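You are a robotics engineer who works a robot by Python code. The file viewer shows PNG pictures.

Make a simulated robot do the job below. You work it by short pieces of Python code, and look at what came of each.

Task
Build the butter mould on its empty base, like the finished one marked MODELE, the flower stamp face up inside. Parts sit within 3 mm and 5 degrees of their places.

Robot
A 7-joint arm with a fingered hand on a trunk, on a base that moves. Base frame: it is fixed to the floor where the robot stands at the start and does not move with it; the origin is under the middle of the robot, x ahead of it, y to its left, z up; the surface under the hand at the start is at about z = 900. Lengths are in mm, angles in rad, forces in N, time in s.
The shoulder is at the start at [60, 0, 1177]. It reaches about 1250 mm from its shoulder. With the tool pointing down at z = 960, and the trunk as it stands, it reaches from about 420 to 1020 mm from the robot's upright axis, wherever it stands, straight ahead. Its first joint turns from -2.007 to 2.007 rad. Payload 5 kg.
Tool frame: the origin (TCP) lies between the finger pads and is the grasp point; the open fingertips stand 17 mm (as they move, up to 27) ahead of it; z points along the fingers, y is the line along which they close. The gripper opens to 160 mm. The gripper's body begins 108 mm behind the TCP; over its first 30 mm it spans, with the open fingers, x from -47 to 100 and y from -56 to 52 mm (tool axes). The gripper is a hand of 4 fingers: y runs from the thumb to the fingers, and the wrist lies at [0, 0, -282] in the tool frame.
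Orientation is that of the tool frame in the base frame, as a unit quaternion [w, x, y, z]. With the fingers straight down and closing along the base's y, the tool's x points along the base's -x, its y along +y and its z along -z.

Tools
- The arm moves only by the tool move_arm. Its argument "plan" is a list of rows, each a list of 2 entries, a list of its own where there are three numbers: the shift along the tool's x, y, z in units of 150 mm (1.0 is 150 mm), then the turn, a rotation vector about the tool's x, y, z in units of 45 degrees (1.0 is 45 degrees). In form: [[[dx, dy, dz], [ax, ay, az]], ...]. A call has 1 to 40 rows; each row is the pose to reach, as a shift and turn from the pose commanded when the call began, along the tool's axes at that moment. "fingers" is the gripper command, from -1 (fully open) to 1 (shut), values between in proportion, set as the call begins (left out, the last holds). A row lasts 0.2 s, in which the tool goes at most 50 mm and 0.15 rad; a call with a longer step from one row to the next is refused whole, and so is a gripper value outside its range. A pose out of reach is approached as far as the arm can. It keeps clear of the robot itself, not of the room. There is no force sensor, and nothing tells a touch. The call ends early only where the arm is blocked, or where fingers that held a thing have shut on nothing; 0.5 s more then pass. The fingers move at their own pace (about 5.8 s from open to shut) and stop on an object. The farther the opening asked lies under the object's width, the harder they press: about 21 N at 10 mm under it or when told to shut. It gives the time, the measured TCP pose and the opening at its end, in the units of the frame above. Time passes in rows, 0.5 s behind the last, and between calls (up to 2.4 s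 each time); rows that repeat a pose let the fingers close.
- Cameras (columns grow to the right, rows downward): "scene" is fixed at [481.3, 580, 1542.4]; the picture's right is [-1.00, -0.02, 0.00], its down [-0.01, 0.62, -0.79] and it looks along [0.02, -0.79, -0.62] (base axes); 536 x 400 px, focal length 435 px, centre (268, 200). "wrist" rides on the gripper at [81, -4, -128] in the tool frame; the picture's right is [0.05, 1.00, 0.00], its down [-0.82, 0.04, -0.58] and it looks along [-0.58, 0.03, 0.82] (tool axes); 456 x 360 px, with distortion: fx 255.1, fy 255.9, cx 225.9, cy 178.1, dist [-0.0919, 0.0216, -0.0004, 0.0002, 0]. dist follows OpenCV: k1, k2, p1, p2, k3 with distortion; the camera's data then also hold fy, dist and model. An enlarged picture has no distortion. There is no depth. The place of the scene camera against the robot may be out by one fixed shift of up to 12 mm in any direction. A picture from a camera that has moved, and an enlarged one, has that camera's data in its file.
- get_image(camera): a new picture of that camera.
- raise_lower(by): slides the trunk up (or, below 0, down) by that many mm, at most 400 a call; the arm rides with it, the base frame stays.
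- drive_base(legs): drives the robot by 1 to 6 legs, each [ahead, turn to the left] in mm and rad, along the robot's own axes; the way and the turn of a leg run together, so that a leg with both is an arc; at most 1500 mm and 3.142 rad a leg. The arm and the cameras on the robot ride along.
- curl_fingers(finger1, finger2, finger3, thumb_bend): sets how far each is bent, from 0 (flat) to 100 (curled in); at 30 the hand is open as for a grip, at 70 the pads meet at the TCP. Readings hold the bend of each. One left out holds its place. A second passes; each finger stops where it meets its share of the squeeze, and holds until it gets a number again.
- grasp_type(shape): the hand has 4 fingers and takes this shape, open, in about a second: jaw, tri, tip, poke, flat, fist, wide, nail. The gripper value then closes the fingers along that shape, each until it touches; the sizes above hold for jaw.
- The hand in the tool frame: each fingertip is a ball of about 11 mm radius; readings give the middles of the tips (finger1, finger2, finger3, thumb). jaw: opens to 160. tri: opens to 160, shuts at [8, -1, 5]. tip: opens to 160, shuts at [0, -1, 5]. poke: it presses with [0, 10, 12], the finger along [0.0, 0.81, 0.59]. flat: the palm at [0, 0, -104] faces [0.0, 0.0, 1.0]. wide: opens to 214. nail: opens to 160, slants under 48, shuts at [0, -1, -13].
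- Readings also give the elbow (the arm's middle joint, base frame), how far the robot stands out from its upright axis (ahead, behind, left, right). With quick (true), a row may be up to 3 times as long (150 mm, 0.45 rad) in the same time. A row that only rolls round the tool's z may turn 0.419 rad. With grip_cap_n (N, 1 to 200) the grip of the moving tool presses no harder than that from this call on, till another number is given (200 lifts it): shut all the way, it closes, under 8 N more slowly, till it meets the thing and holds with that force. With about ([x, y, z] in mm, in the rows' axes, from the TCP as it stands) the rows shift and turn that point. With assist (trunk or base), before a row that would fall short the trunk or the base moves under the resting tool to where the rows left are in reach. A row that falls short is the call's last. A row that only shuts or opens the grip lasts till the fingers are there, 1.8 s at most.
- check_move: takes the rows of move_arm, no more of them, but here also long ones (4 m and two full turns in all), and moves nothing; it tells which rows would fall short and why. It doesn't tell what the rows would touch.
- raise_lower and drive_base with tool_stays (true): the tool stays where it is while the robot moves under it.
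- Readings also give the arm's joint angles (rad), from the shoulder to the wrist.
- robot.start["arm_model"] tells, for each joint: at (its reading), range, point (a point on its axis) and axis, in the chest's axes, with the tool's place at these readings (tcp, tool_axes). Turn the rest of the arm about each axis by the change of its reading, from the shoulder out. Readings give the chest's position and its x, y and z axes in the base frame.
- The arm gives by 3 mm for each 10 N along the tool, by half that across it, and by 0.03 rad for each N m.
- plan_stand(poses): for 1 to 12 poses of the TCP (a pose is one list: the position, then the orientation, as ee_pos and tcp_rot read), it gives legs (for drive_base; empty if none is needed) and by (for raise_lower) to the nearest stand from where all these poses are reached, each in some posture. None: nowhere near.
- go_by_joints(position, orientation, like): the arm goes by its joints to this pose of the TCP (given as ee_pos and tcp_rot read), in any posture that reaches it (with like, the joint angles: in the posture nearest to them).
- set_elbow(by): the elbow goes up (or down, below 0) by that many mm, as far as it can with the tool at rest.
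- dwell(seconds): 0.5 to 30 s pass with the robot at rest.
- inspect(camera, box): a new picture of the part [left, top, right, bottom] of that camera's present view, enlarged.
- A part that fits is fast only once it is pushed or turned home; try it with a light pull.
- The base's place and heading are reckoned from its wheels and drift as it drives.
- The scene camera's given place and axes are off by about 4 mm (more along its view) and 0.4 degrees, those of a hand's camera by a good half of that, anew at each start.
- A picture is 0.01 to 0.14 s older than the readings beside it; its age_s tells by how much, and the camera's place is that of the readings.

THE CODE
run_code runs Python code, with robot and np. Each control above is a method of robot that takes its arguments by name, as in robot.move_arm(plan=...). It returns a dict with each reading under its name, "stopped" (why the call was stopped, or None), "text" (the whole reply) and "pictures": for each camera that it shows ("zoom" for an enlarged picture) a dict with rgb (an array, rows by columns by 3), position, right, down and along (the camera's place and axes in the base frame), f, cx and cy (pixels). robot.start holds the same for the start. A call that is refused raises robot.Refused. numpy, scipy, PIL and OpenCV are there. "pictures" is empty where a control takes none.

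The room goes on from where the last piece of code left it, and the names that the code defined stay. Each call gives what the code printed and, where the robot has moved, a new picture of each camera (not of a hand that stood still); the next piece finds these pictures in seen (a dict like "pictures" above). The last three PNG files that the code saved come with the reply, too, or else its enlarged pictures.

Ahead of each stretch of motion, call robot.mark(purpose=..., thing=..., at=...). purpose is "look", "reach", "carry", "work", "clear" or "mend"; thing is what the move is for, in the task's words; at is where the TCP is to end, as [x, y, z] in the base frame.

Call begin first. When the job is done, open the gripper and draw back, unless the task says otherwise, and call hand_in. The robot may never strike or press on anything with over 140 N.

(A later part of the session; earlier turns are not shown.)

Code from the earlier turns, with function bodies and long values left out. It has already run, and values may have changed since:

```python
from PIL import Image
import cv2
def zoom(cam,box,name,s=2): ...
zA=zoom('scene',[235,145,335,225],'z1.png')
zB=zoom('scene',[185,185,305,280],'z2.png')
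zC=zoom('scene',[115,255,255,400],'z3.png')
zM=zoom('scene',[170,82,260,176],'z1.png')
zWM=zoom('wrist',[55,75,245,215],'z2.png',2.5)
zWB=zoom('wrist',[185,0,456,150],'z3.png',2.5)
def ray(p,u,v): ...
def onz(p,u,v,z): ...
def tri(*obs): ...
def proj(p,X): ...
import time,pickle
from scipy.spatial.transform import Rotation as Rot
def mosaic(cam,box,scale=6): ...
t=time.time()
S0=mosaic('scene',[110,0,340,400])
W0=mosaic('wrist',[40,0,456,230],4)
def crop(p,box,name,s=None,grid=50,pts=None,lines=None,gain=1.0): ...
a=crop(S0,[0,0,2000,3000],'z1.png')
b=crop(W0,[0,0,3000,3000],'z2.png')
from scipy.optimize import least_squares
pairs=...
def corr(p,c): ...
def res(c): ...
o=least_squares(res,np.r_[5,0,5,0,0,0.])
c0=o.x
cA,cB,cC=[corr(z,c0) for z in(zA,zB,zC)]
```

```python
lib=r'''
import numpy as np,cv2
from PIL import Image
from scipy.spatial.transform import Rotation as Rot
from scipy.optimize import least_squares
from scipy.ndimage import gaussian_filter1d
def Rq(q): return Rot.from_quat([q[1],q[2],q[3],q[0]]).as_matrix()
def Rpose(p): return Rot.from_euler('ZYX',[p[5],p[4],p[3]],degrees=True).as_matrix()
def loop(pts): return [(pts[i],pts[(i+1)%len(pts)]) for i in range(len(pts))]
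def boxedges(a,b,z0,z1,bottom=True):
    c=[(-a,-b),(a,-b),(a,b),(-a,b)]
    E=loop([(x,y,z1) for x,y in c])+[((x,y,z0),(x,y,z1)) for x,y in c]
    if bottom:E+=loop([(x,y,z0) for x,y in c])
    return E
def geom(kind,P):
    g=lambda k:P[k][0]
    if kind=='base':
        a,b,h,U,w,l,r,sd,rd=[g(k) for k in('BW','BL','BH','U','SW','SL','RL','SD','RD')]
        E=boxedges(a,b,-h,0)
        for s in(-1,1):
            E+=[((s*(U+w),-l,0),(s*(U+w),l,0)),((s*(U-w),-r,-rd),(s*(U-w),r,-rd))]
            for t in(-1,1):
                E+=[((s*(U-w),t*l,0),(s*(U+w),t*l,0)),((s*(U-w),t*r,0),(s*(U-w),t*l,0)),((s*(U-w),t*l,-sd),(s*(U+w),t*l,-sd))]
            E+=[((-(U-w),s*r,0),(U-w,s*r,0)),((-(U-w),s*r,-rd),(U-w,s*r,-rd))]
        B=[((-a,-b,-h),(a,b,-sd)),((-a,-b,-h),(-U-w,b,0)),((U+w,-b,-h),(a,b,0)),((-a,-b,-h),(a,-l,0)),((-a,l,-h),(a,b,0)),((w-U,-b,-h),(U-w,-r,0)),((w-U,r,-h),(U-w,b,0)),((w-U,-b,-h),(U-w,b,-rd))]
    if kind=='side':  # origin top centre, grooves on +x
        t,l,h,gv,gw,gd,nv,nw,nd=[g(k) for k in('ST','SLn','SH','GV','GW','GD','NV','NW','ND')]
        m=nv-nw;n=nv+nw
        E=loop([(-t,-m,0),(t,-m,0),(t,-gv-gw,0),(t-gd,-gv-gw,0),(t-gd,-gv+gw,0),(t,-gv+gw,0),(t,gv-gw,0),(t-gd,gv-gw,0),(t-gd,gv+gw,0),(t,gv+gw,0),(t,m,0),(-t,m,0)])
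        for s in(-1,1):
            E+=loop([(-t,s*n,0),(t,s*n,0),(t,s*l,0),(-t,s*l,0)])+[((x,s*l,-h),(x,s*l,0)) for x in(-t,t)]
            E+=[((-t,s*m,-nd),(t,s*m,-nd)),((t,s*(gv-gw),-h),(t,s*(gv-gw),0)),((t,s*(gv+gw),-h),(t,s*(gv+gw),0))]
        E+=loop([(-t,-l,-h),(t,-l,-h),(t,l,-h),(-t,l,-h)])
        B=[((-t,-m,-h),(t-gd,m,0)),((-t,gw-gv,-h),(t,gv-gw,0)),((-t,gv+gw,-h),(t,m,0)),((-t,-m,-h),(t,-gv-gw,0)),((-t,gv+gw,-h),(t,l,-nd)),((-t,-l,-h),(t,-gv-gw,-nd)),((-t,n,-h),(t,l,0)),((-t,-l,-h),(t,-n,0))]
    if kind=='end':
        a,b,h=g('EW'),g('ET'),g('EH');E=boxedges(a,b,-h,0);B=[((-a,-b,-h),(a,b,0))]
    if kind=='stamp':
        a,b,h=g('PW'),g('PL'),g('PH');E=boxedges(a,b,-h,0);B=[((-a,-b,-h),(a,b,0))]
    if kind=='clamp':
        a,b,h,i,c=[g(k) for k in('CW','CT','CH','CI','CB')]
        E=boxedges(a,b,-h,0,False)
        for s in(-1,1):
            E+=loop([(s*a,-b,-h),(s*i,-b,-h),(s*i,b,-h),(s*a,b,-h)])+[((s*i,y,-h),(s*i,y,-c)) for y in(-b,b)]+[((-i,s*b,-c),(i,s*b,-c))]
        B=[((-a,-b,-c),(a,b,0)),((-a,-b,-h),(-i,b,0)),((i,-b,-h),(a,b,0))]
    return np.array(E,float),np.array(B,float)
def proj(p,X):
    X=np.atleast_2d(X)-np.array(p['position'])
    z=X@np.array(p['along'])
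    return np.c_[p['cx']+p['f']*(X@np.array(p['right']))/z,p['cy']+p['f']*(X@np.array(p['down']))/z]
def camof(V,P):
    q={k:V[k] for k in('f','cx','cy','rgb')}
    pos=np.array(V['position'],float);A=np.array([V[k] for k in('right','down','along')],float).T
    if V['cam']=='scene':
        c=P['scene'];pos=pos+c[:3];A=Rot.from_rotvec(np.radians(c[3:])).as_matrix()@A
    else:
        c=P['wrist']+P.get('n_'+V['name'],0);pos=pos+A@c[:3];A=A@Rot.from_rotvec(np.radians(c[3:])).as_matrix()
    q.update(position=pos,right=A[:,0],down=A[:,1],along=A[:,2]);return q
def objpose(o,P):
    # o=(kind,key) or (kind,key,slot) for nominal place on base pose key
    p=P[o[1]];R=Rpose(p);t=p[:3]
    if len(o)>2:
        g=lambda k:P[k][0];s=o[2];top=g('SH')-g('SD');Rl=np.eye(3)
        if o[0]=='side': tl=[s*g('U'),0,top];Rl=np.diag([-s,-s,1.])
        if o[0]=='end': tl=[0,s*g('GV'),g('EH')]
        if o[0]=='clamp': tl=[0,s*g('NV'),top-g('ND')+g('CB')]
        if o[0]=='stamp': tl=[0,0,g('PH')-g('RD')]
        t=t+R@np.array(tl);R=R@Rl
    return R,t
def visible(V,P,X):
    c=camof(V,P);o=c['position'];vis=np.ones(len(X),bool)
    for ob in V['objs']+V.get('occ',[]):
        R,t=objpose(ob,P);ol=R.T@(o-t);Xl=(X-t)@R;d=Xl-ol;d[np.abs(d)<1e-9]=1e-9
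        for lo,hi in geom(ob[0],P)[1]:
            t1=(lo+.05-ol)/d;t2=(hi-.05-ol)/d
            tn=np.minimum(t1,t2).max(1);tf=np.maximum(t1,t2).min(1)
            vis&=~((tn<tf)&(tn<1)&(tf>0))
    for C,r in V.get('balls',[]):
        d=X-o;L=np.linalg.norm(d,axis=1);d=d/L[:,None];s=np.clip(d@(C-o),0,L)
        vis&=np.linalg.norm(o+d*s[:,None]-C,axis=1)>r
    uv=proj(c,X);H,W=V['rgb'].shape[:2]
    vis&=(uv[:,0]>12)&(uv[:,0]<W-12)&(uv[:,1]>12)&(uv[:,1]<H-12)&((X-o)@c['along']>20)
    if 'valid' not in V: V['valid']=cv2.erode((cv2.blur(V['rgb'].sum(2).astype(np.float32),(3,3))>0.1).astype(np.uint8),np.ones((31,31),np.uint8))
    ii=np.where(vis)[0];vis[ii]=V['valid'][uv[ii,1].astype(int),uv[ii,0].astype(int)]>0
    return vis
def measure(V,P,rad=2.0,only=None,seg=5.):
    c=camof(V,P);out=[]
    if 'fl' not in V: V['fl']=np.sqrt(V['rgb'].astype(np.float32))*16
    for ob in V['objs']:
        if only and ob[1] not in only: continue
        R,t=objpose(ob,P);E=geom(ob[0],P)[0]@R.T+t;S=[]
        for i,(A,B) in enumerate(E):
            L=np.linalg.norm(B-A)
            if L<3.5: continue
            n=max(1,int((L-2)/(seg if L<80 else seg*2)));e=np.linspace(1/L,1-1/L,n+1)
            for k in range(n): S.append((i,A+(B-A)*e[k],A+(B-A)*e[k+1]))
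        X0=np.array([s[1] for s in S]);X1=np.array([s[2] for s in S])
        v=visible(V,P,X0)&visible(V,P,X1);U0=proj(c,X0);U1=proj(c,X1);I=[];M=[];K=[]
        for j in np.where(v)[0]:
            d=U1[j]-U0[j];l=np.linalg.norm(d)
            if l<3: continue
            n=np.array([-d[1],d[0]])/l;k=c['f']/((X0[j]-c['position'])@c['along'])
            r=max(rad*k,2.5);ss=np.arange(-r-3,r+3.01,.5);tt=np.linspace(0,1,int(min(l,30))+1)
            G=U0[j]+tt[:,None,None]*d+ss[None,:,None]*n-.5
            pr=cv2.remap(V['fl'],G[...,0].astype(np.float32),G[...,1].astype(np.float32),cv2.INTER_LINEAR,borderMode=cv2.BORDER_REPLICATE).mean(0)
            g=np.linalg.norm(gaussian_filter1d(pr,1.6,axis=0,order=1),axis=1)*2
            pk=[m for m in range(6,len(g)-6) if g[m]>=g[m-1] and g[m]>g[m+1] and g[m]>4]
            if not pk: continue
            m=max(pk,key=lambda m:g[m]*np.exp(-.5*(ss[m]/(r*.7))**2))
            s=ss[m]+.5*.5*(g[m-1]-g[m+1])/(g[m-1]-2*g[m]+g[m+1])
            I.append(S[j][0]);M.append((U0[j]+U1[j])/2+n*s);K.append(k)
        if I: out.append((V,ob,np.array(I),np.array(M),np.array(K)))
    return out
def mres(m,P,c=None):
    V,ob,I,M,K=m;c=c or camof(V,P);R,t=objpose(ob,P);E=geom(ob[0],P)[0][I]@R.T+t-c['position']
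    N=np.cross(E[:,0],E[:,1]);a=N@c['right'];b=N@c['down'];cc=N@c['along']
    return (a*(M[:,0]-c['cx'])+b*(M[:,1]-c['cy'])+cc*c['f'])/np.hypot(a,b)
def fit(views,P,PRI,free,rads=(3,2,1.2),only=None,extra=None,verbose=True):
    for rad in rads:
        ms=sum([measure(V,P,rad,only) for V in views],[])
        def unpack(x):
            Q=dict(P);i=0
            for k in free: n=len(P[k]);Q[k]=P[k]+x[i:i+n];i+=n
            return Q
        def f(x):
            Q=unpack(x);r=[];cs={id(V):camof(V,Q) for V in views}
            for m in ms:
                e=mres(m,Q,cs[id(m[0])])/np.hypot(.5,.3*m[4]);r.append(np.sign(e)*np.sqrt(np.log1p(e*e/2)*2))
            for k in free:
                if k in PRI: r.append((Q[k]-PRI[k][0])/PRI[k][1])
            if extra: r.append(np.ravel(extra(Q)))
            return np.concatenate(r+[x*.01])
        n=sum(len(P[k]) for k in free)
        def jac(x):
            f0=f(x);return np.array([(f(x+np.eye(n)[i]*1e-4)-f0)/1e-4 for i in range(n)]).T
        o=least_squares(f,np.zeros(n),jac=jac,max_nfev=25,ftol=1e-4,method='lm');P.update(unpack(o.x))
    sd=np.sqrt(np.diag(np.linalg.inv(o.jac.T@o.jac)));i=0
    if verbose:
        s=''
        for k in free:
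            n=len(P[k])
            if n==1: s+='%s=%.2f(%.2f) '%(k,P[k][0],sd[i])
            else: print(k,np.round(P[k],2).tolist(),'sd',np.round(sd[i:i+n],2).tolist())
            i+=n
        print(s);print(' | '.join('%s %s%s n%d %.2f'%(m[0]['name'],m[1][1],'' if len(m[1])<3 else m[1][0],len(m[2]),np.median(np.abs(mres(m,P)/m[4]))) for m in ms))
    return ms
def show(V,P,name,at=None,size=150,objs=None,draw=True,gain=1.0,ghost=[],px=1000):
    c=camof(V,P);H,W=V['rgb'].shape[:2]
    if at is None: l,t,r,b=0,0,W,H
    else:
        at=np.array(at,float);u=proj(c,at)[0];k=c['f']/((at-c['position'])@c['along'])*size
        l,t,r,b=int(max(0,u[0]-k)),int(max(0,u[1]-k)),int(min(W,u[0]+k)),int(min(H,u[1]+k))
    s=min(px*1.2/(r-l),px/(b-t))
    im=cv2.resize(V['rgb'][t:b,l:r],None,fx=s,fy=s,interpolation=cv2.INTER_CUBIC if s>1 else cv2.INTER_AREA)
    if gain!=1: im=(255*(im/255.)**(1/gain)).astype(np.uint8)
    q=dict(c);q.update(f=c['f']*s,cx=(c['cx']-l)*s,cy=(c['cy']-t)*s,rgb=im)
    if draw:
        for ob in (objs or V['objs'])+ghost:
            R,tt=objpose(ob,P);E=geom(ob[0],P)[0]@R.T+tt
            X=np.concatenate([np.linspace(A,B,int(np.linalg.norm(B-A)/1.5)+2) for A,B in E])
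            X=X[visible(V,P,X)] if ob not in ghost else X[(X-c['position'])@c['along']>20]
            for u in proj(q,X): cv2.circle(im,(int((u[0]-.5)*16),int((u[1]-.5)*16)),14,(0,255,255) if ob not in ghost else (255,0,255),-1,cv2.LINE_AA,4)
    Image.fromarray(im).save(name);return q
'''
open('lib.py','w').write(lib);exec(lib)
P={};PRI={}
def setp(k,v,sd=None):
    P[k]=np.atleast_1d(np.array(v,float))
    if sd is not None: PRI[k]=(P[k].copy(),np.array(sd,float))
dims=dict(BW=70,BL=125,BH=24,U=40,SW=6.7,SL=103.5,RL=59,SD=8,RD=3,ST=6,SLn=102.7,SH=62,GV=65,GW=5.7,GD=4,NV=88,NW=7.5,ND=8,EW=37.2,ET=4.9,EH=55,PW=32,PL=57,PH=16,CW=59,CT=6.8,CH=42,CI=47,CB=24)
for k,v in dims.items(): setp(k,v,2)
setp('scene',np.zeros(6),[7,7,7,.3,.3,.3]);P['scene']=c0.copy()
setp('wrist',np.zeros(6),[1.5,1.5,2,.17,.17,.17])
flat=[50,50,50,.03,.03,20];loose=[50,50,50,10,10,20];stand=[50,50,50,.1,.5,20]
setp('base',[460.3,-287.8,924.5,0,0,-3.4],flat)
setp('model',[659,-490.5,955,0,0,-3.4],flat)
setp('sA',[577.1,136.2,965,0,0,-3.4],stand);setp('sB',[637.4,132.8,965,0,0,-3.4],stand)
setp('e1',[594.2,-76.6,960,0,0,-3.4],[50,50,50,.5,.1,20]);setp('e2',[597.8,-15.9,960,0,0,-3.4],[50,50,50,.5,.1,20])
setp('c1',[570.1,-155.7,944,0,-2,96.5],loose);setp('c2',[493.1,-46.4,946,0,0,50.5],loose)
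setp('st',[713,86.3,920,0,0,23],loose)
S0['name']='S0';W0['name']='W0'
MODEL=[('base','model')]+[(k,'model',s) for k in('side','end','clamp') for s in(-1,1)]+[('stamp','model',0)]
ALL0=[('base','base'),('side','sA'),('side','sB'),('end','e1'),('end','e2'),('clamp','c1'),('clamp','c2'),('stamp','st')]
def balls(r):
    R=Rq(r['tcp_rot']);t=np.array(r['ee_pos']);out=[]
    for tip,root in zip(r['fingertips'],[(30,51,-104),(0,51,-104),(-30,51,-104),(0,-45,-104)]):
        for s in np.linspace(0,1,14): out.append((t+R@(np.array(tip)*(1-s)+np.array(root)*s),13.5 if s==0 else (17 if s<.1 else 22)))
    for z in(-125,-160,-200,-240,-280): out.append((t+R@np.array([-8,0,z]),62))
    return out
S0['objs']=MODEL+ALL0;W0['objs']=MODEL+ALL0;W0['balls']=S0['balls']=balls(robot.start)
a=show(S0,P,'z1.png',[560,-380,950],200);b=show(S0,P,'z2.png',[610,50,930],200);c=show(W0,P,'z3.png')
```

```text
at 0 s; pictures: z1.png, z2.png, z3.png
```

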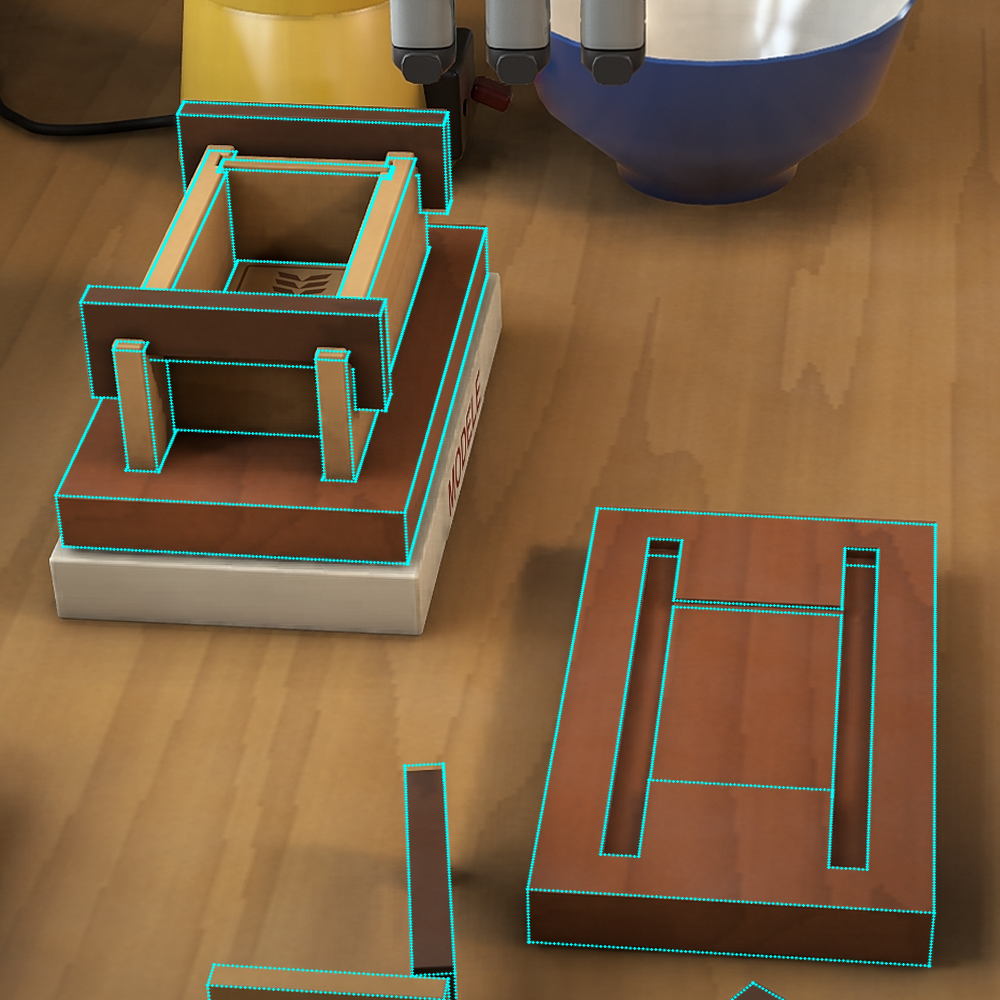

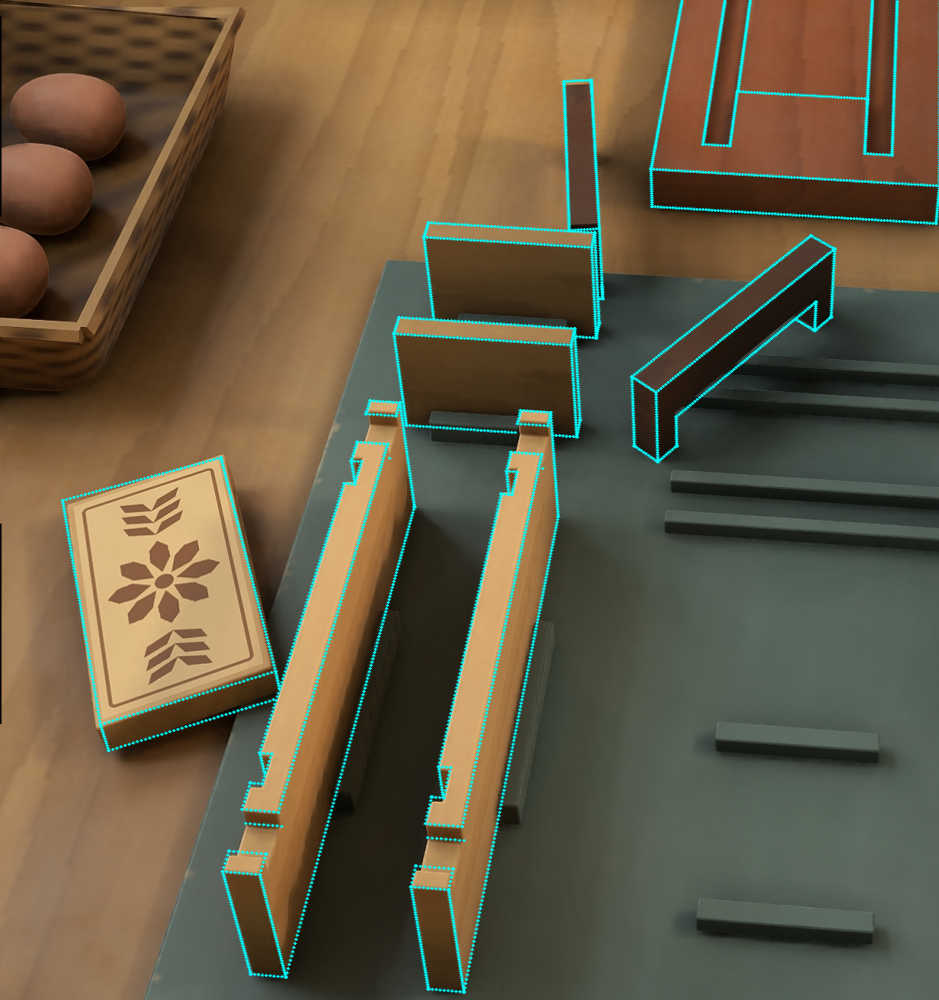

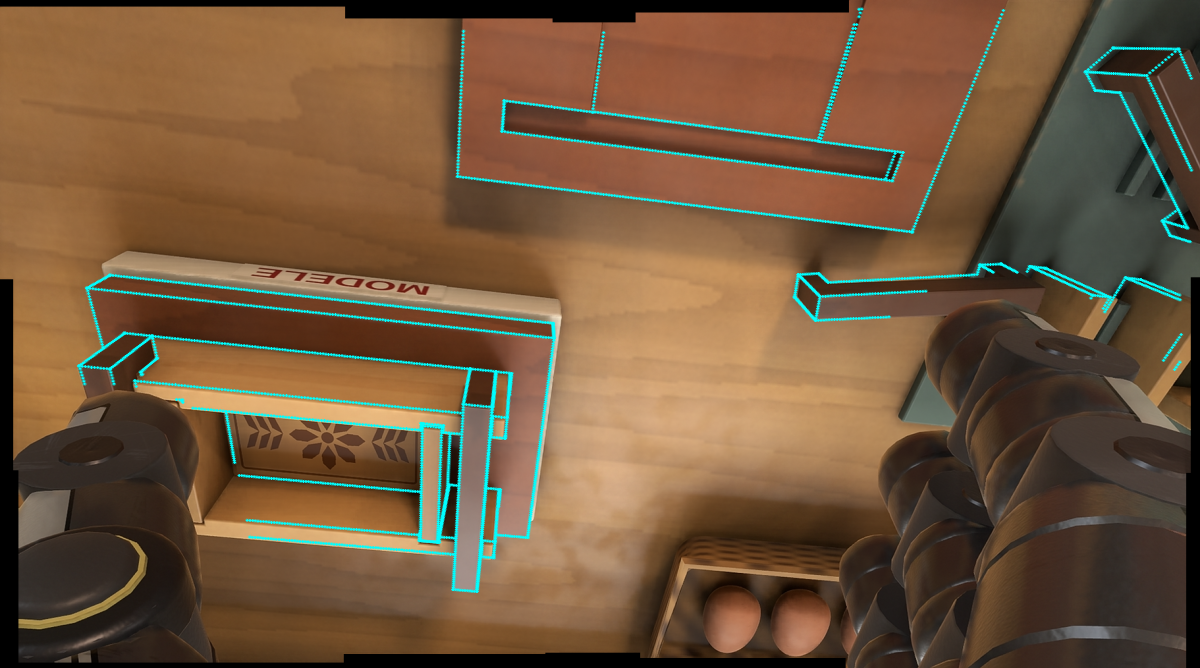

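```python
setp('TZ',900,1.5);setp('MT',4,1.5)
P['NV'][0]=87.5;P['NW'][0]=8.5;P['GV'][0]=64.5
def pt(P,k,l): return P[k][:3]+Rpose(P[k])@np.array(l,float)
def extra0(Q):
    g=lambda k:Q[k][0];tz=g('TZ');mz=tz+g('MT')
    return np.array([Q['base'][2]-g('BH')-tz,Q['sA'][2]-g('SH')-mz,Q['sB'][2]-g('SH')-mz,Q['e1'][2]-g('EH')-mz,Q['e2'][2]-g('EH')-mz,
      pt(Q,'c2',[53,0,-g('CH')])[2]-mz,pt(Q,'c2',[-53,0,-g('CH')])[2]-mz,pt(Q,'c1',[47,0,-g('CH')])[2]-mz,pt(Q,'c1',[-59,0,-g('CH')])[2]-tz,
      pt(Q,'st',[32,-57,-g('PH')])[2]-tz])/0.2
t=time.time()
ms=fit([S0,W0],P,PRI,['scene','wrist','base','model','sA','sB','e1','e2','c1','c2','st','TZ','MT']+list(dims),rads=(3,2,1.2),extra=extra0)
print(time.time()-t)
a=show(S0,P,'z1.png',[560,-380,950],200);b=show(S0,P,'z2.png',[610,50,930],200);c=show(W0,P,'z3.png')
```

```text
scene [-2.79, -5.55, 3.36, 0.11, -0.13, 0.6] sd [2.75, 3.66, 2.17, 0.04, 0.04, 0.14]
wrist [0.34, 0.49, 0.03, 0.07, -0.03, -0.04] sd [1.47, 1.4, 1.65, 0.06, 0.09, 0.12]
base [460.44, -288.2, 924.57, 0.04, 0.0, -3.41] sd [1.65, 1.51, 1.29, 0.03, 0.03, 0.14]
model [659.61, -491.06, 954.68, -0.03, -0.01, -3.45] sd [1.76, 1.67, 1.25, 0.03, 0.03, 0.14]
sA [576.14, 137.18, 970.0, -0.05, 0.21, -3.43] sd [2.0, 2.31, 1.26, 0.08, 0.1, 0.14]
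sB [636.34, 133.51, 969.96, -0.02, 0.33, -3.41] sd [2.04, 2.32, 1.26, 0.08, 0.11, 0.14]
e1 [593.41, -74.65, 964.04, -0.46, -0.01, -3.43] sd [1.77, 1.82, 1.25, 0.32, 0.09, 0.28]
e2 [596.96, -14.52, 964.15, -0.73, -0.02, -3.46] sd [1.83, 1.94, 1.25, 0.23, 0.09, 0.25]
c1 [569.94, -155.98, 945.58, 0.17, -4.8, 96.59] sd [1.7, 1.65, 1.26, 0.19, 0.14, 0.15]
c2 [492.99, -44.69, 949.75, 0.01, 0.01, 50.49] sd [1.78, 1.84, 1.26, 0.19, 0.09, 0.15]
st [714.28, 82.8, 919.01, 2.54, 5.12, 22.17] sd [2.07, 2.24, 1.34, 0.26, 0.26, 0.17]
TZ=899.62(1.32) MT=8.75(0.25) BW=70.00(0.26) BL=125.44(0.47) BH=24.94(0.14) U=40.12(0.15) SW=6.63(0.04) SL=103.14(0.39) RL=59.95(0.23) SD=5.46(0.20) RD=2.57(0.12) ST=5.61(0.03) SLn=102.26(0.39) SH=61.61(0.30) GV=65.54(0.25) GW=5.60(0.09) GD=3.89(0.14) NV=88.15(0.33) NW=7.75(0.13) ND=7.29(0.16) EW=37.13(0.15) ET=4.84(0.04) EH=55.79(0.23) PW=32.78(0.14) PL=59.07(0.31) PH=14.08(0.18) CW=59.08(0.22) CT=6.71(0.04) CH=41.28(0.20) CI=47.32(0.20) CB=21.16(0.16) 
S0 model n120 0.28 | S0 modelside n53 0.12 | S0 modelside n65 0.13 | S0 modelend n30 0.23 | S0 modelend n11 0.73 | S0 modelclamp n52 0.21 | S0 modelclamp n59 0.17 | S0 modelstamp n10 0.19 | S0 base n230 0.14 | S0 sA n104 0.14 | S0 sB n95 0.12 | S0 e1 n61 0.07 | S0 e2 n72 0.08 | S0 c1 n57 0.08 | S0 c2 n68 0.07 | S0 st n75 0.07 | W0 model n100 0.20 | W0 modelside n45 0.15 | W0 modelside n49 0.09 | W0 modelend n47 0.11 | W0 modelclamp n22 0.21 | W0 modelclamp n61 0.27 | W0 modelstamp n13 0.19 | W0 base n118 0.11 | W0 e1 n23 0.21 | W0 e2 n14 0.39 | W0 c1 n38 0.13 | W0 c2 n38 0.09
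5.760305404663086
at 0 s; pictures: z1.png, z2.png, z3.png
```

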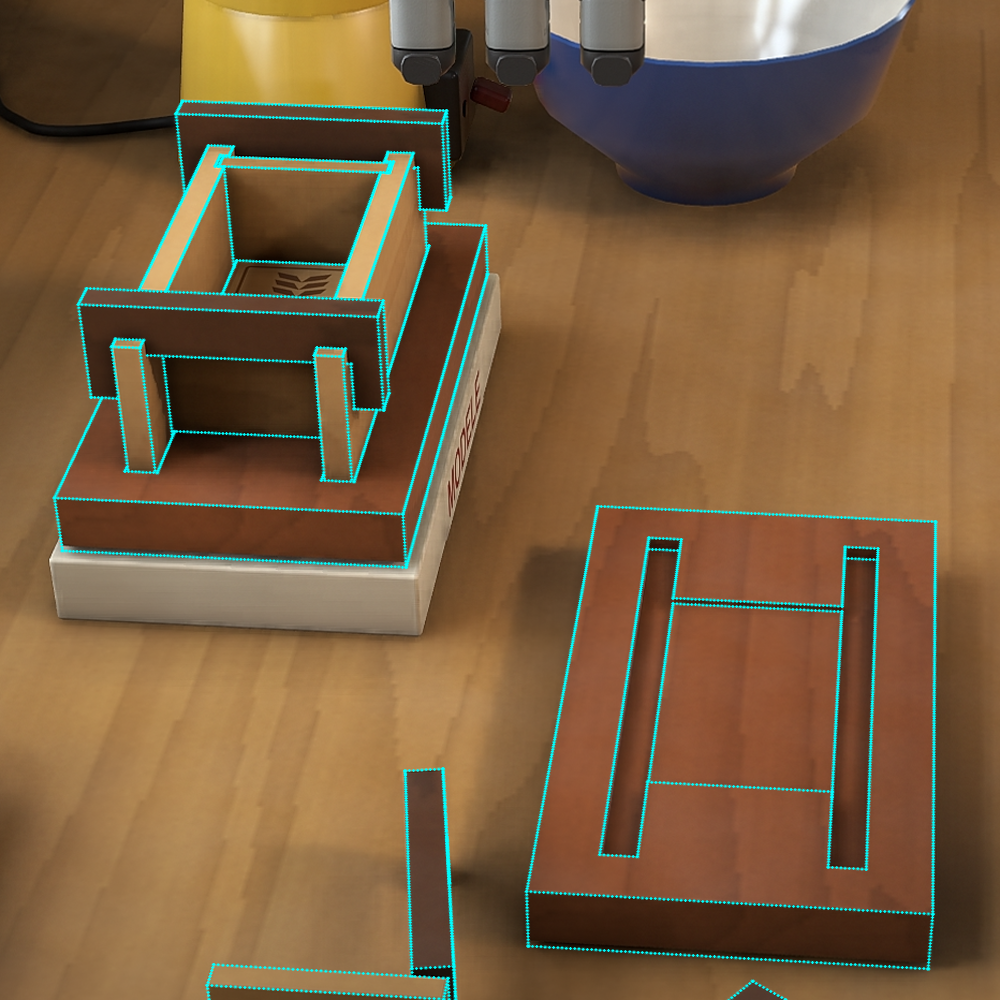

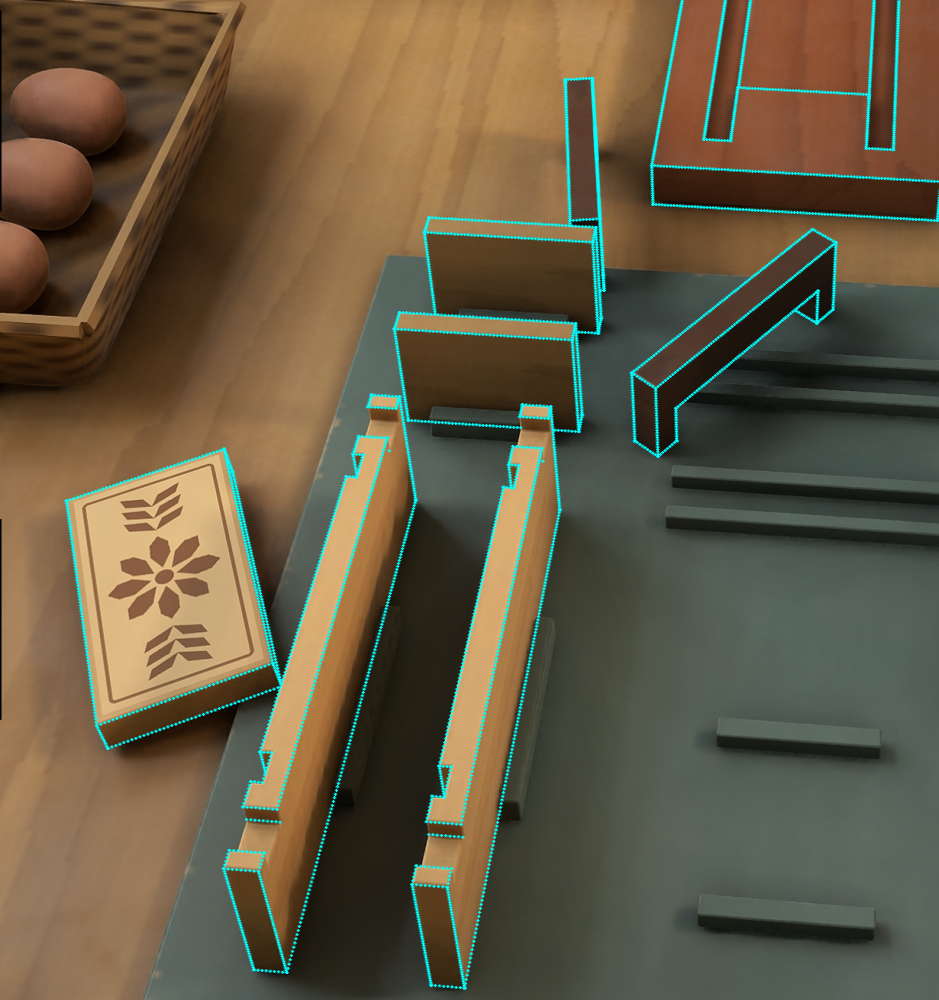

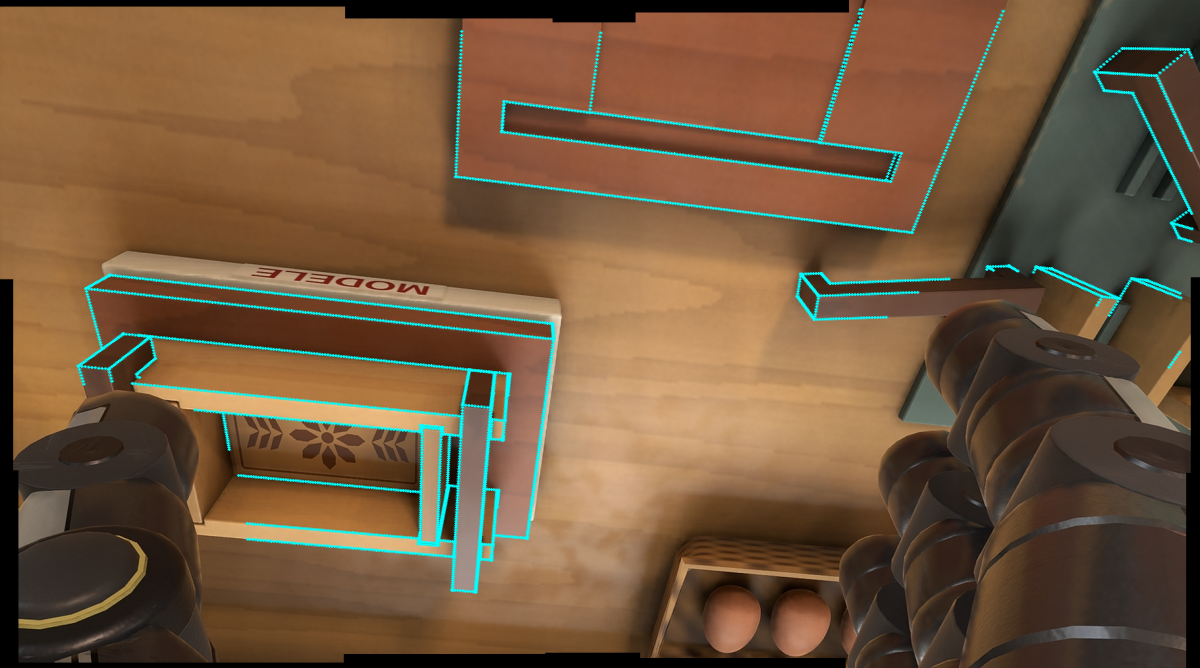

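```python
lib2=r'''
R0=np.diag([-1.,1,-1])
def R6(p): return Rot.from_rotvec(np.radians([p[3],p[4],0])).as_matrix()@Rot.from_euler('z',p[5],degrees=True).as_matrix()@R0
def to6(R,t,near):
    n=-R[:,2];ax=np.cross([0,0,1.],n);s=np.linalg.norm(ax);rv=ax*(np.arctan2(s,n[2])/s if s>1e-9 else 1)
    M=Rot.from_rotvec(-rv).as_matrix()@R@R0;psi=np.degrees(np.arctan2(M[1,0],M[0,0]));psi+=360*round((near-psi)/360)
    return np.r_[t,np.degrees(rv[:2]),psi]
def path(wps,start,w=40.,smooth=0.6):
    T=[0];Q=[np.array(start,float)]
    for p,v in wps:
        p=np.array(p,float);d=p-Q[-1]
        T.append(T[-1]+max(np.linalg.norm(d[:3])/v,np.linalg.norm(d[3:])/w,0.05));Q.append(p)
    Q=np.array(Q);dt=.01;tot=T[-1]+smooth;n=int(np.ceil(tot/.2))
    k=np.arange(0,smooth+1e-9,dt);out=[]
    for t in np.linspace(0,tot,n+1)[1:]:
        out.append([np.interp(t-k,T,Q[:,i]).mean() for i in range(6)])
    return np.array(out)
def rows(poses,start):
    Rs=R6(start);out=[];prev=np.zeros(3)
    for p in poses:
        rv=Rot.from_matrix(Rs.T@R6(p)).as_rotvec();a=np.linalg.norm(rv)
        if a>1:
            alt=rv*(a-2*np.pi)/a
            if np.linalg.norm(alt-prev)<np.linalg.norm(rv-prev): rv=alt
        prev=rv;out.append([(Rs.T@(p[:3]-start[:3])/150).tolist(),(rv/(np.pi/4)).tolist()])
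    return out
def report(r):
    global last,meas
    last=r;meas=to6(Rq(r['tcp_rot']),np.array(r['ee_pos']),cmd[5])
    print('t',r['clock'],'stopped',r['stopped'],'\n cmd',np.round(cmd,2).tolist(),'\n meas-cmd',np.round(meas-cmd,2).tolist(),'\n w',r['grip_width'],r['bend'],r['fingertips'],'\n q',r['joint angles'])
    ex=[l for l in r['text'].split('\n') if l.split(':')[0] not in r]
    if ex: print(ex)
def go(wps,width=None,hold=0,smooth=0.6,w=40.,**kw):
    global cmd
    ps=list(path(wps,cmd,w,smooth)) if wps else []
    ps+=[ps[-1] if ps else cmd]*hold
    if width is not None: kw['fingers']=float(np.clip(1-width/80.,-1,1))
    r=robot.move_arm(plan=rows(ps,cmd),**kw);cmd=np.array(ps[-1]);print(len(ps),'rows');report(r);return r
def chk(wps,w=40.):
    ps=path(wps,cmd,w);print(len(ps),robot.check_move(plan=rows(ps,cmd))['text'])
def up(p,dz): return np.array(p,float)+[0,0,dz,0,0,0]
def back(p,d): p=np.array(p,float);p[:3]-=R6(p)[:,2]*d;return p
'''
open('lib2.py','w').write(lib2);exec(lib2)
cmd=np.array([542.1,-375.4,1187.0,0,0,0])
GX=np.array([[0,1,0],[1,0,0],[0,0,-1.]])
Rg=Rpose(P['st'])@GX
g=to6(Rg,pt(P,'st',[0,0,14]),-68);pre=back(g,85);print(g,pre)
wps=[(pre+[-20,-50,40,0,0,4],220),(pre,150)]
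chk(wps)
robot.mark(purpose='reach',thing='flower stamp',at=g[:3].tolist())
r=go(wps,width=80)
```

```text
[715.7  82.7 932.9   0.4   5.7 -67.9] [ 724.1   82.1 1017.5    0.4    5.7  -67.9]
16 every row is in reach
fingertips at the last pose, as now bent (base frame): [[796.0, 144.0, 1005.0], [807.0, 116.0, 1004.0], [818.0, 89.0, 1003.0], [639.0, 48.0, 1023.0]]
16 rows
t 3.7 stopped None 
 cmd [724.12, 82.07, 1017.52, 0.42, 5.7, -67.95] 
 meas-cmd [0.68, 0.23, 1.48, 0.14, -0.14, 0.06] 
 w 79.1 [50.0, 50.0, 50.0, 50.0] [[30.3, 50.4, 6.3], [0.0, 50.2, 6.3], [-30.3, 50.6, 6.3], [0.6, -52.1, 5.1]] 
 q [0.012, 0.607, 0.178, 1.674, -0.094, 0.967, -0.19]
at 4 s; pictures: scene, wrist
```

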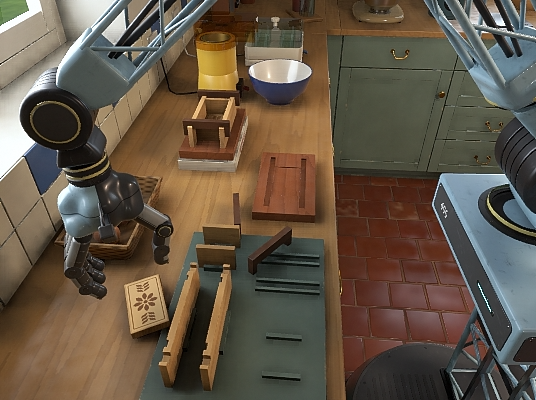

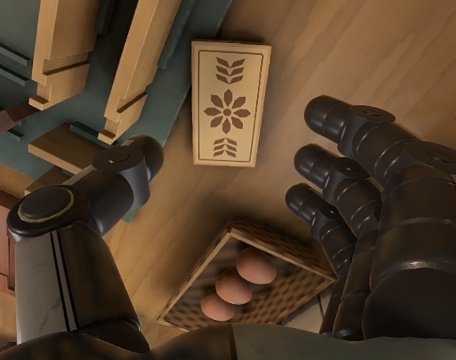

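```python
def balls(r):
    R=Rq(r['tcp_rot']);t=np.array(r['ee_pos']);out=[]
    for tip,root,sg in zip(r['fingertips'],[(30,45,-104),(0,45,-104),(-30,45,-104),(0,-45,-104)],[1,1,1,-1]):
        tip=np.array(tip);root=np.array(root,float)
        for s in np.linspace(0,1,16):
            b=min(s/.55,(1-s)/.45)*30*sg
            out.append((t+R@(tip*(1-s)+root*s+[0,b,0]),13 if s<.15 else 19))
    for z in(-125,-160,-200,-240,-280): out.append((t+R@np.array([-8,0,z]),62))
    return out
def snap(name,cam,box,objs,scale=None,occ=[]):
    V=mosaic(cam,box,scale or (6 if cam=='scene' else 3));V.update(name=name,objs=list(objs),occ=list(occ),balls=balls(last),tool=(Rq(last['tcp_rot']),np.array(last['ee_pos'])),cmd=cmd.copy(),tips=np.array(last['fingertips']))
    if cam=='wrist': setp('n_'+name,np.zeros(6),[.3,.3,.3,.05,.05,.05])
    return V
setp('n_W0',np.zeros(6),[.3,.3,.3,.05,.05,.05]);W0['balls']=balls(robot.start)
W1=snap('W1','wrist',[0,0,456,300],ALL0)
S1=snap('S1','scene',[50,160,200,345],[('stamp','st'),('side','sB')])
Rt,tt=W1['tool'];print(Rt.T@(W1['position']-tt),np.round(Rt.T@W1['right'],4).tolist(),np.round(Rt.T@W1['along'],4).tolist(),last['tcp_rot'])
print(R0.T@(W0['position']-robot.start['ee_pos']),np.round(R0.T@W0['right'],4).tolist(),np.round(R0.T@W0['along'],4).tolist())
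a=show(W1,P,'z1.png');b=show(S1,P,'z2.png',gain=1.4)
print(proj(b,tt+W1['tips']@Rt.T),proj(a,tt+W1['tips']@Rt.T))
```

```text
[  81.5   -3.2 -127.7] [0.0539, 0.9985, -0.0004] [-0.5765, 0.0315, 0.8165] [-0.043, 0.558, 0.829, -0.023]
[  80.8   -4.7 -129. ] [0.0514, 0.9987, -0.0017] [-0.5772, 0.0311, 0.816]
[[271.4 694.3]
 [266.9 624. ]
 [260.8 558.8]
 [599.8 516.4]] [[814.4 321.7]
 [783.1 433.5]
 [760.  523.1]
 [381.9 415.2]]
at 4 s; pictures: z1.png, z2.png
```

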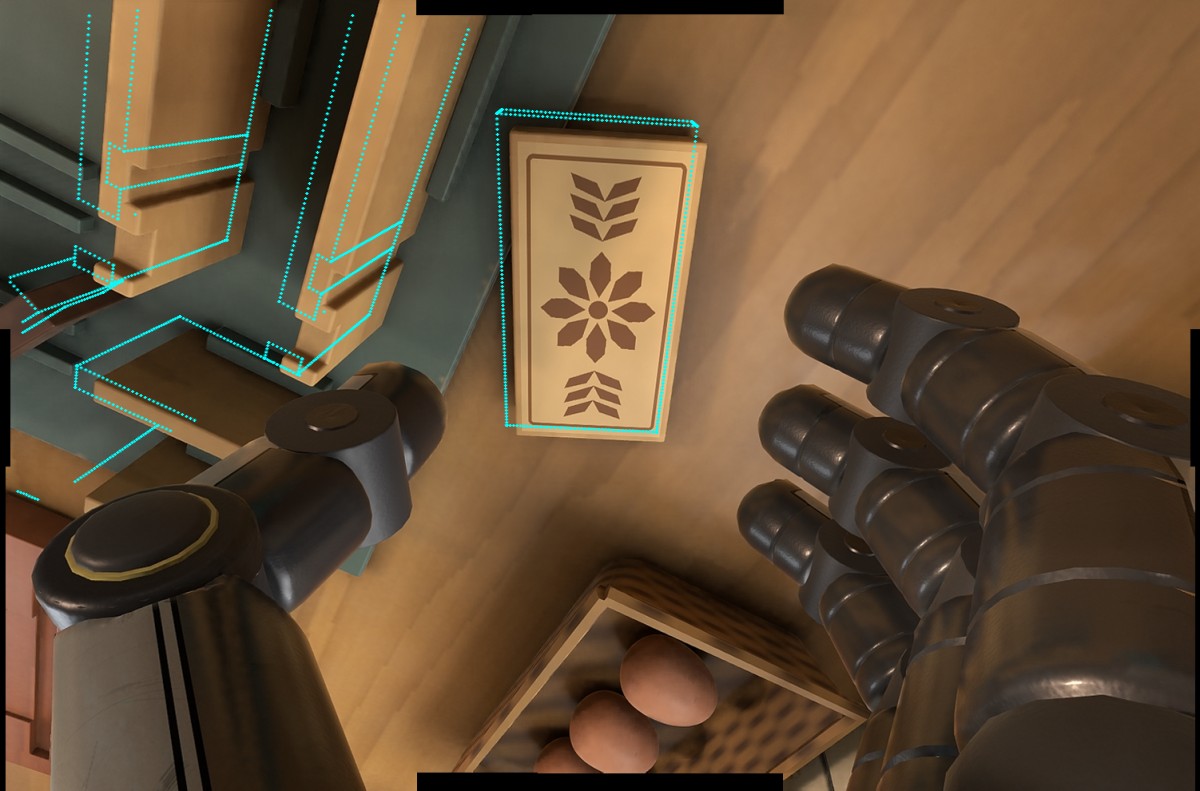

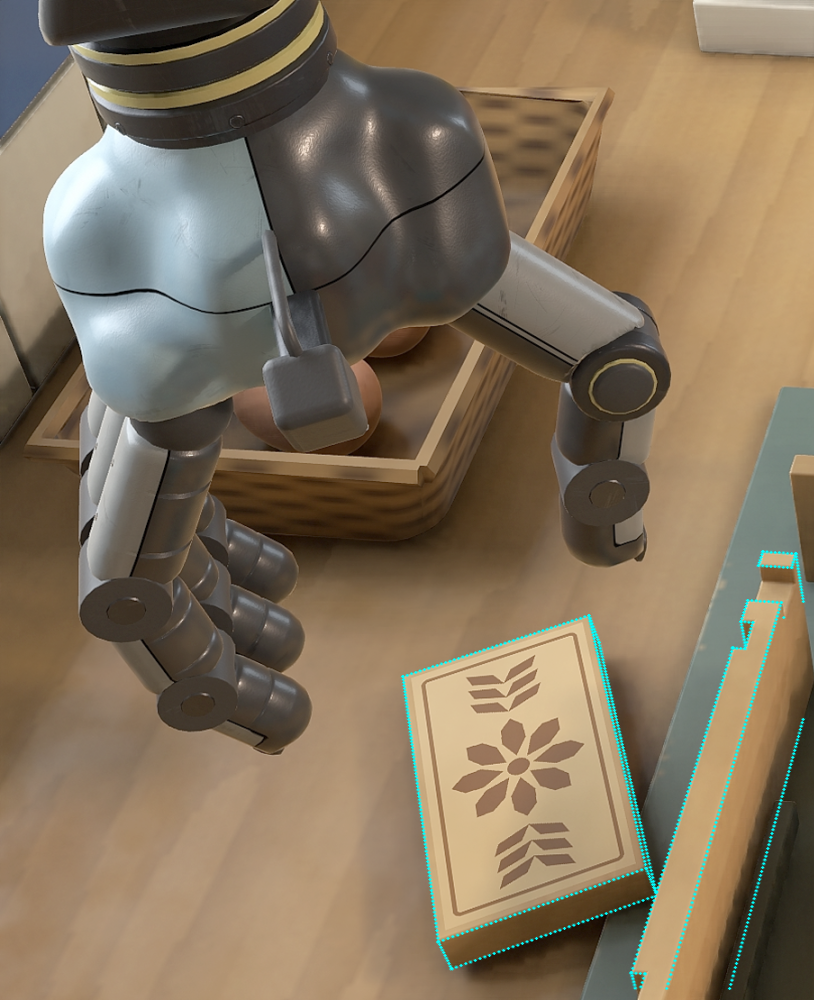

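```python
for k in('n_W0','n_W1'): PRI[k]=(np.zeros(6),np.array([.5,.5,.5,.1,.1,.1]))
def pointinit(V,q,key,obs,P,sd=(10,10,10,1,1,1)):
    # obs: (objkey,local,(u,v) in shown picture q)
    def f(x):
        Q=dict(P);Q[key]=P[key]+x;c=camof(V,Q);c.update(f=q['f'],cx=q['cx'],cy=q['cy'])
        return np.r_[np.concatenate([proj(c,pt(Q,k,l))[0]-uv for k,l,uv in obs]),x/np.array(sd)]
    o=least_squares(f,np.zeros(6));P[key]=P[key]+o.x;print(key,np.round(P[key],2).tolist(),o.fun[:-6])
pointinit(W1,a,'n_W1',[('st',[-33,59,0],(510,130)),('st',[33,59,0],(707,142)),('st',[33,-59,0],(664,441)),('st',[-33,-59,0],(517,435)),('sB',[6,-102.3,0],(313,386)),('sA',[6,-102.3,0],(130,296)),('e2',[-37,-5,0],(95,403))],P)
sv=PRI.pop('n_W1');ms=fit([W1],P,PRI,['n_W1'],rads=(2,1.2));PRI['n_W1']=sv
P['SD'][0]=8;P['SH'][0]=63.5;P['MT'][0]=8
FREE=['scene','wrist','n_W0','n_W1','base','model','sA','sB','e1','e2','c1','c2','st','TZ','MT']+list(dims)
ms=fit([S0,W0,W1],P,PRI,FREE,rads=(1.5,1.5,1.2),extra=extra0)
a=show(W1,P,'z1.png');b=show(S1,P,'z2.png',gain=1.4)
print(proj(b,tt+W1['tips']@Rt.T),proj(a,tt+W1['tips']@Rt.T))
print(last['text'])
```

```text
n_W1 [-3.42, -0.53, -1.99, 0.76, -0.14, 0.19] [-1.4 -0.  -0.1 -0.6  1.7  0.4 -0.8  0.1  0.7  0.7  2.2  1.9 -2.3 -2.8]
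n_W1 [-3.13, -3.79, -2.32, 0.09, -0.17, 0.05] sd [0.19, 0.25, 0.14, 0.06, 0.04, 0.03]

W1 base n4 0.19 | W1 sA n55 0.26 | W1 sB n64 0.24 | W1 e1 n11 0.19 | W1 e2 n35 0.10 | W1 c2 n20 0.12 | W1 st n62 0.09
scene [1.08, -8.73, 2.71, 0.09, -0.14, 0.39] sd [2.01, 2.2, 1.83, 0.03, 0.04, 0.12]
wrist [-2.34, 0.46, 0.26, 0.07, -0.2, 0.13] sd [1.05, 0.99, 1.43, 0.08, 0.09, 0.11]
n_W0 [-0.09, 0.27, 0.11, -0.0, 0.02, -0.02] sd [0.49, 0.46, 0.46, 0.08, 0.07, 0.07]
n_W1 [-0.17, -0.22, -0.09, 0.03, -0.09, 0.07] sd [0.49, 0.47, 0.44, 0.08, 0.08, 0.07]
base [461.3, -291.29, 924.53, 0.03, 0.0, -3.61] sd [1.21, 1.1, 1.16, 0.03, 0.03, 0.12]
model [659.65, -494.77, 954.7, -0.03, -0.0, -3.65] sd [1.02, 0.97, 1.16, 0.02, 0.03, 0.12]
sA [578.44, 133.83, 970.07, -0.03, 0.17, -3.64] sd [1.21, 1.32, 1.15, 0.07, 0.09, 0.12]
sB [638.54, 129.89, 970.05, -0.03, 0.22, -3.6] sd [1.13, 1.25, 1.16, 0.07, 0.09, 0.12]
e1 [594.97, -78.07, 964.08, -0.52, -0.01, -3.61] sd [1.0, 1.04, 1.16, 0.3, 0.08, 0.27]
e2 [598.75, -18.11, 964.04, -0.36, -0.02, -3.56] sd [1.04, 1.09, 1.16, 0.19, 0.09, 0.22]
c1 [571.24, -159.51, 945.45, 0.15, -4.79, 96.37] sd [1.01, 0.99, 1.15, 0.17, 0.13, 0.13]
c2 [494.68, -47.97, 949.63, -0.01, -0.03, 50.32] sd [1.18, 1.18, 1.15, 0.17, 0.09, 0.13]
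st [716.34, 78.73, 918.97, 2.48, 5.19, 21.87] sd [1.0, 1.11, 1.17, 0.14, 0.23, 0.13]
TZ=899.55(1.16) MT=8.76(0.22) BW=69.96(0.16) BL=125.41(0.29) BH=24.95(0.12) U=40.11(0.10) SW=6.61(0.03) SL=103.12(0.25) RL=59.91(0.16) SD=5.54(0.16) RD=2.57(0.13) ST=5.64(0.03) SLn=102.16(0.24) SH=61.67(0.22) GV=65.60(0.16) GW=5.79(0.05) GD=3.84(0.12) NV=88.16(0.21) NW=7.76(0.11) ND=7.29(0.15) EW=37.07(0.10) ET=4.83(0.04) EH=55.83(0.16) PW=32.78(0.09) PL=59.00(0.19) PH=14.12(0.16) CW=59.05(0.14) CT=6.72(0.03) CH=41.25(0.16) CI=47.34(0.15) CB=21.19(0.14) 
S0 model n120 0.27 | S0 modelside n53 0.10 | S0 modelside n65 0.11 | S0 modelend n30 0.23 | S0 modelend n11 0.80 | S0 modelclamp n52 0.21 | S0 modelclamp n59 0.17 | S0 modelstamp n10 0.21 | S0 base n229 0.14 | S0 sA n104 0.13 | S0 sB n94 0.11 | S0 e1 n61 0.07 | S0 e2 n64 0.06 | S0 c1 n57 0.06 | S0 c2 n68 0.08 | S0 st n75 0.08 | W0 model n100 0.19 | W0 modelside n46 0.17 | W0 modelside n64 0.11 | W0 modelend n6 0.11 | W0 modelend n47 0.13 | W0 modelclamp n24 0.20 | W0 modelclamp n61 0.26 | W0 modelstamp n17 0.20 | W0 base n118 0.12 | W0 e1 n23 0.21 | W0 e2 n13 0.14 | W0 c1 n58 0.14 | W0 c2 n38 0.11 | W1 base n1 0.20 | W1 sA n55 0.07 | W1 sB n60 0.19 | W1 e1 n7 0.10 | W1 e2 n31 0.12 | W1 c2 n20 0.08 | W1 st n61 0.07
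[[274.  705.4]
 [269.1 634.5]
 [262.5 568.7]
 [603.4 525.2]] [[829.6 321.8]
 [797.2 433.9]
 [773.3 523.7]
 [396.  417.4]]
clock: 3.7
ee_pos: [724.8, 82.3, 1019.0]
tcp_rot: [-0.043, 0.558, 0.829, -0.023]
grip_width: 79.1
shape: jaw
bend: [50.0, 50.0, 50.0, 50.0]
fingertips: [[30.3, 50.4, 6.3], [0.0, 50.2, 6.3], [-30.3, 50.6, 6.3], [0.6, -52.1, 5.1]]
joint angles: [0.012, 0.607, 0.178, 1.674, -0.094, 0.967, -0.19]
elbow: [380.3, 0.8, 1560.3]
joints allow a turn about the tool's z of: [4.014, -3.491]
trunk travel left (down, up): [-532.0, 458.0]
robot x, y, heading: [2.1, 2.4, 0.002]
stands out: [827.0, 310.0, 350.0, 350.0]
chest position: [1.2, 0.0, 1176.3]
chest axes: [[1.0, 0.0, -0.0001], [0.0, 1.0, -0.0001], [0.0001, 0.0001, 1.0]]
at 4 s; pictures: z1.png, z2.png
```

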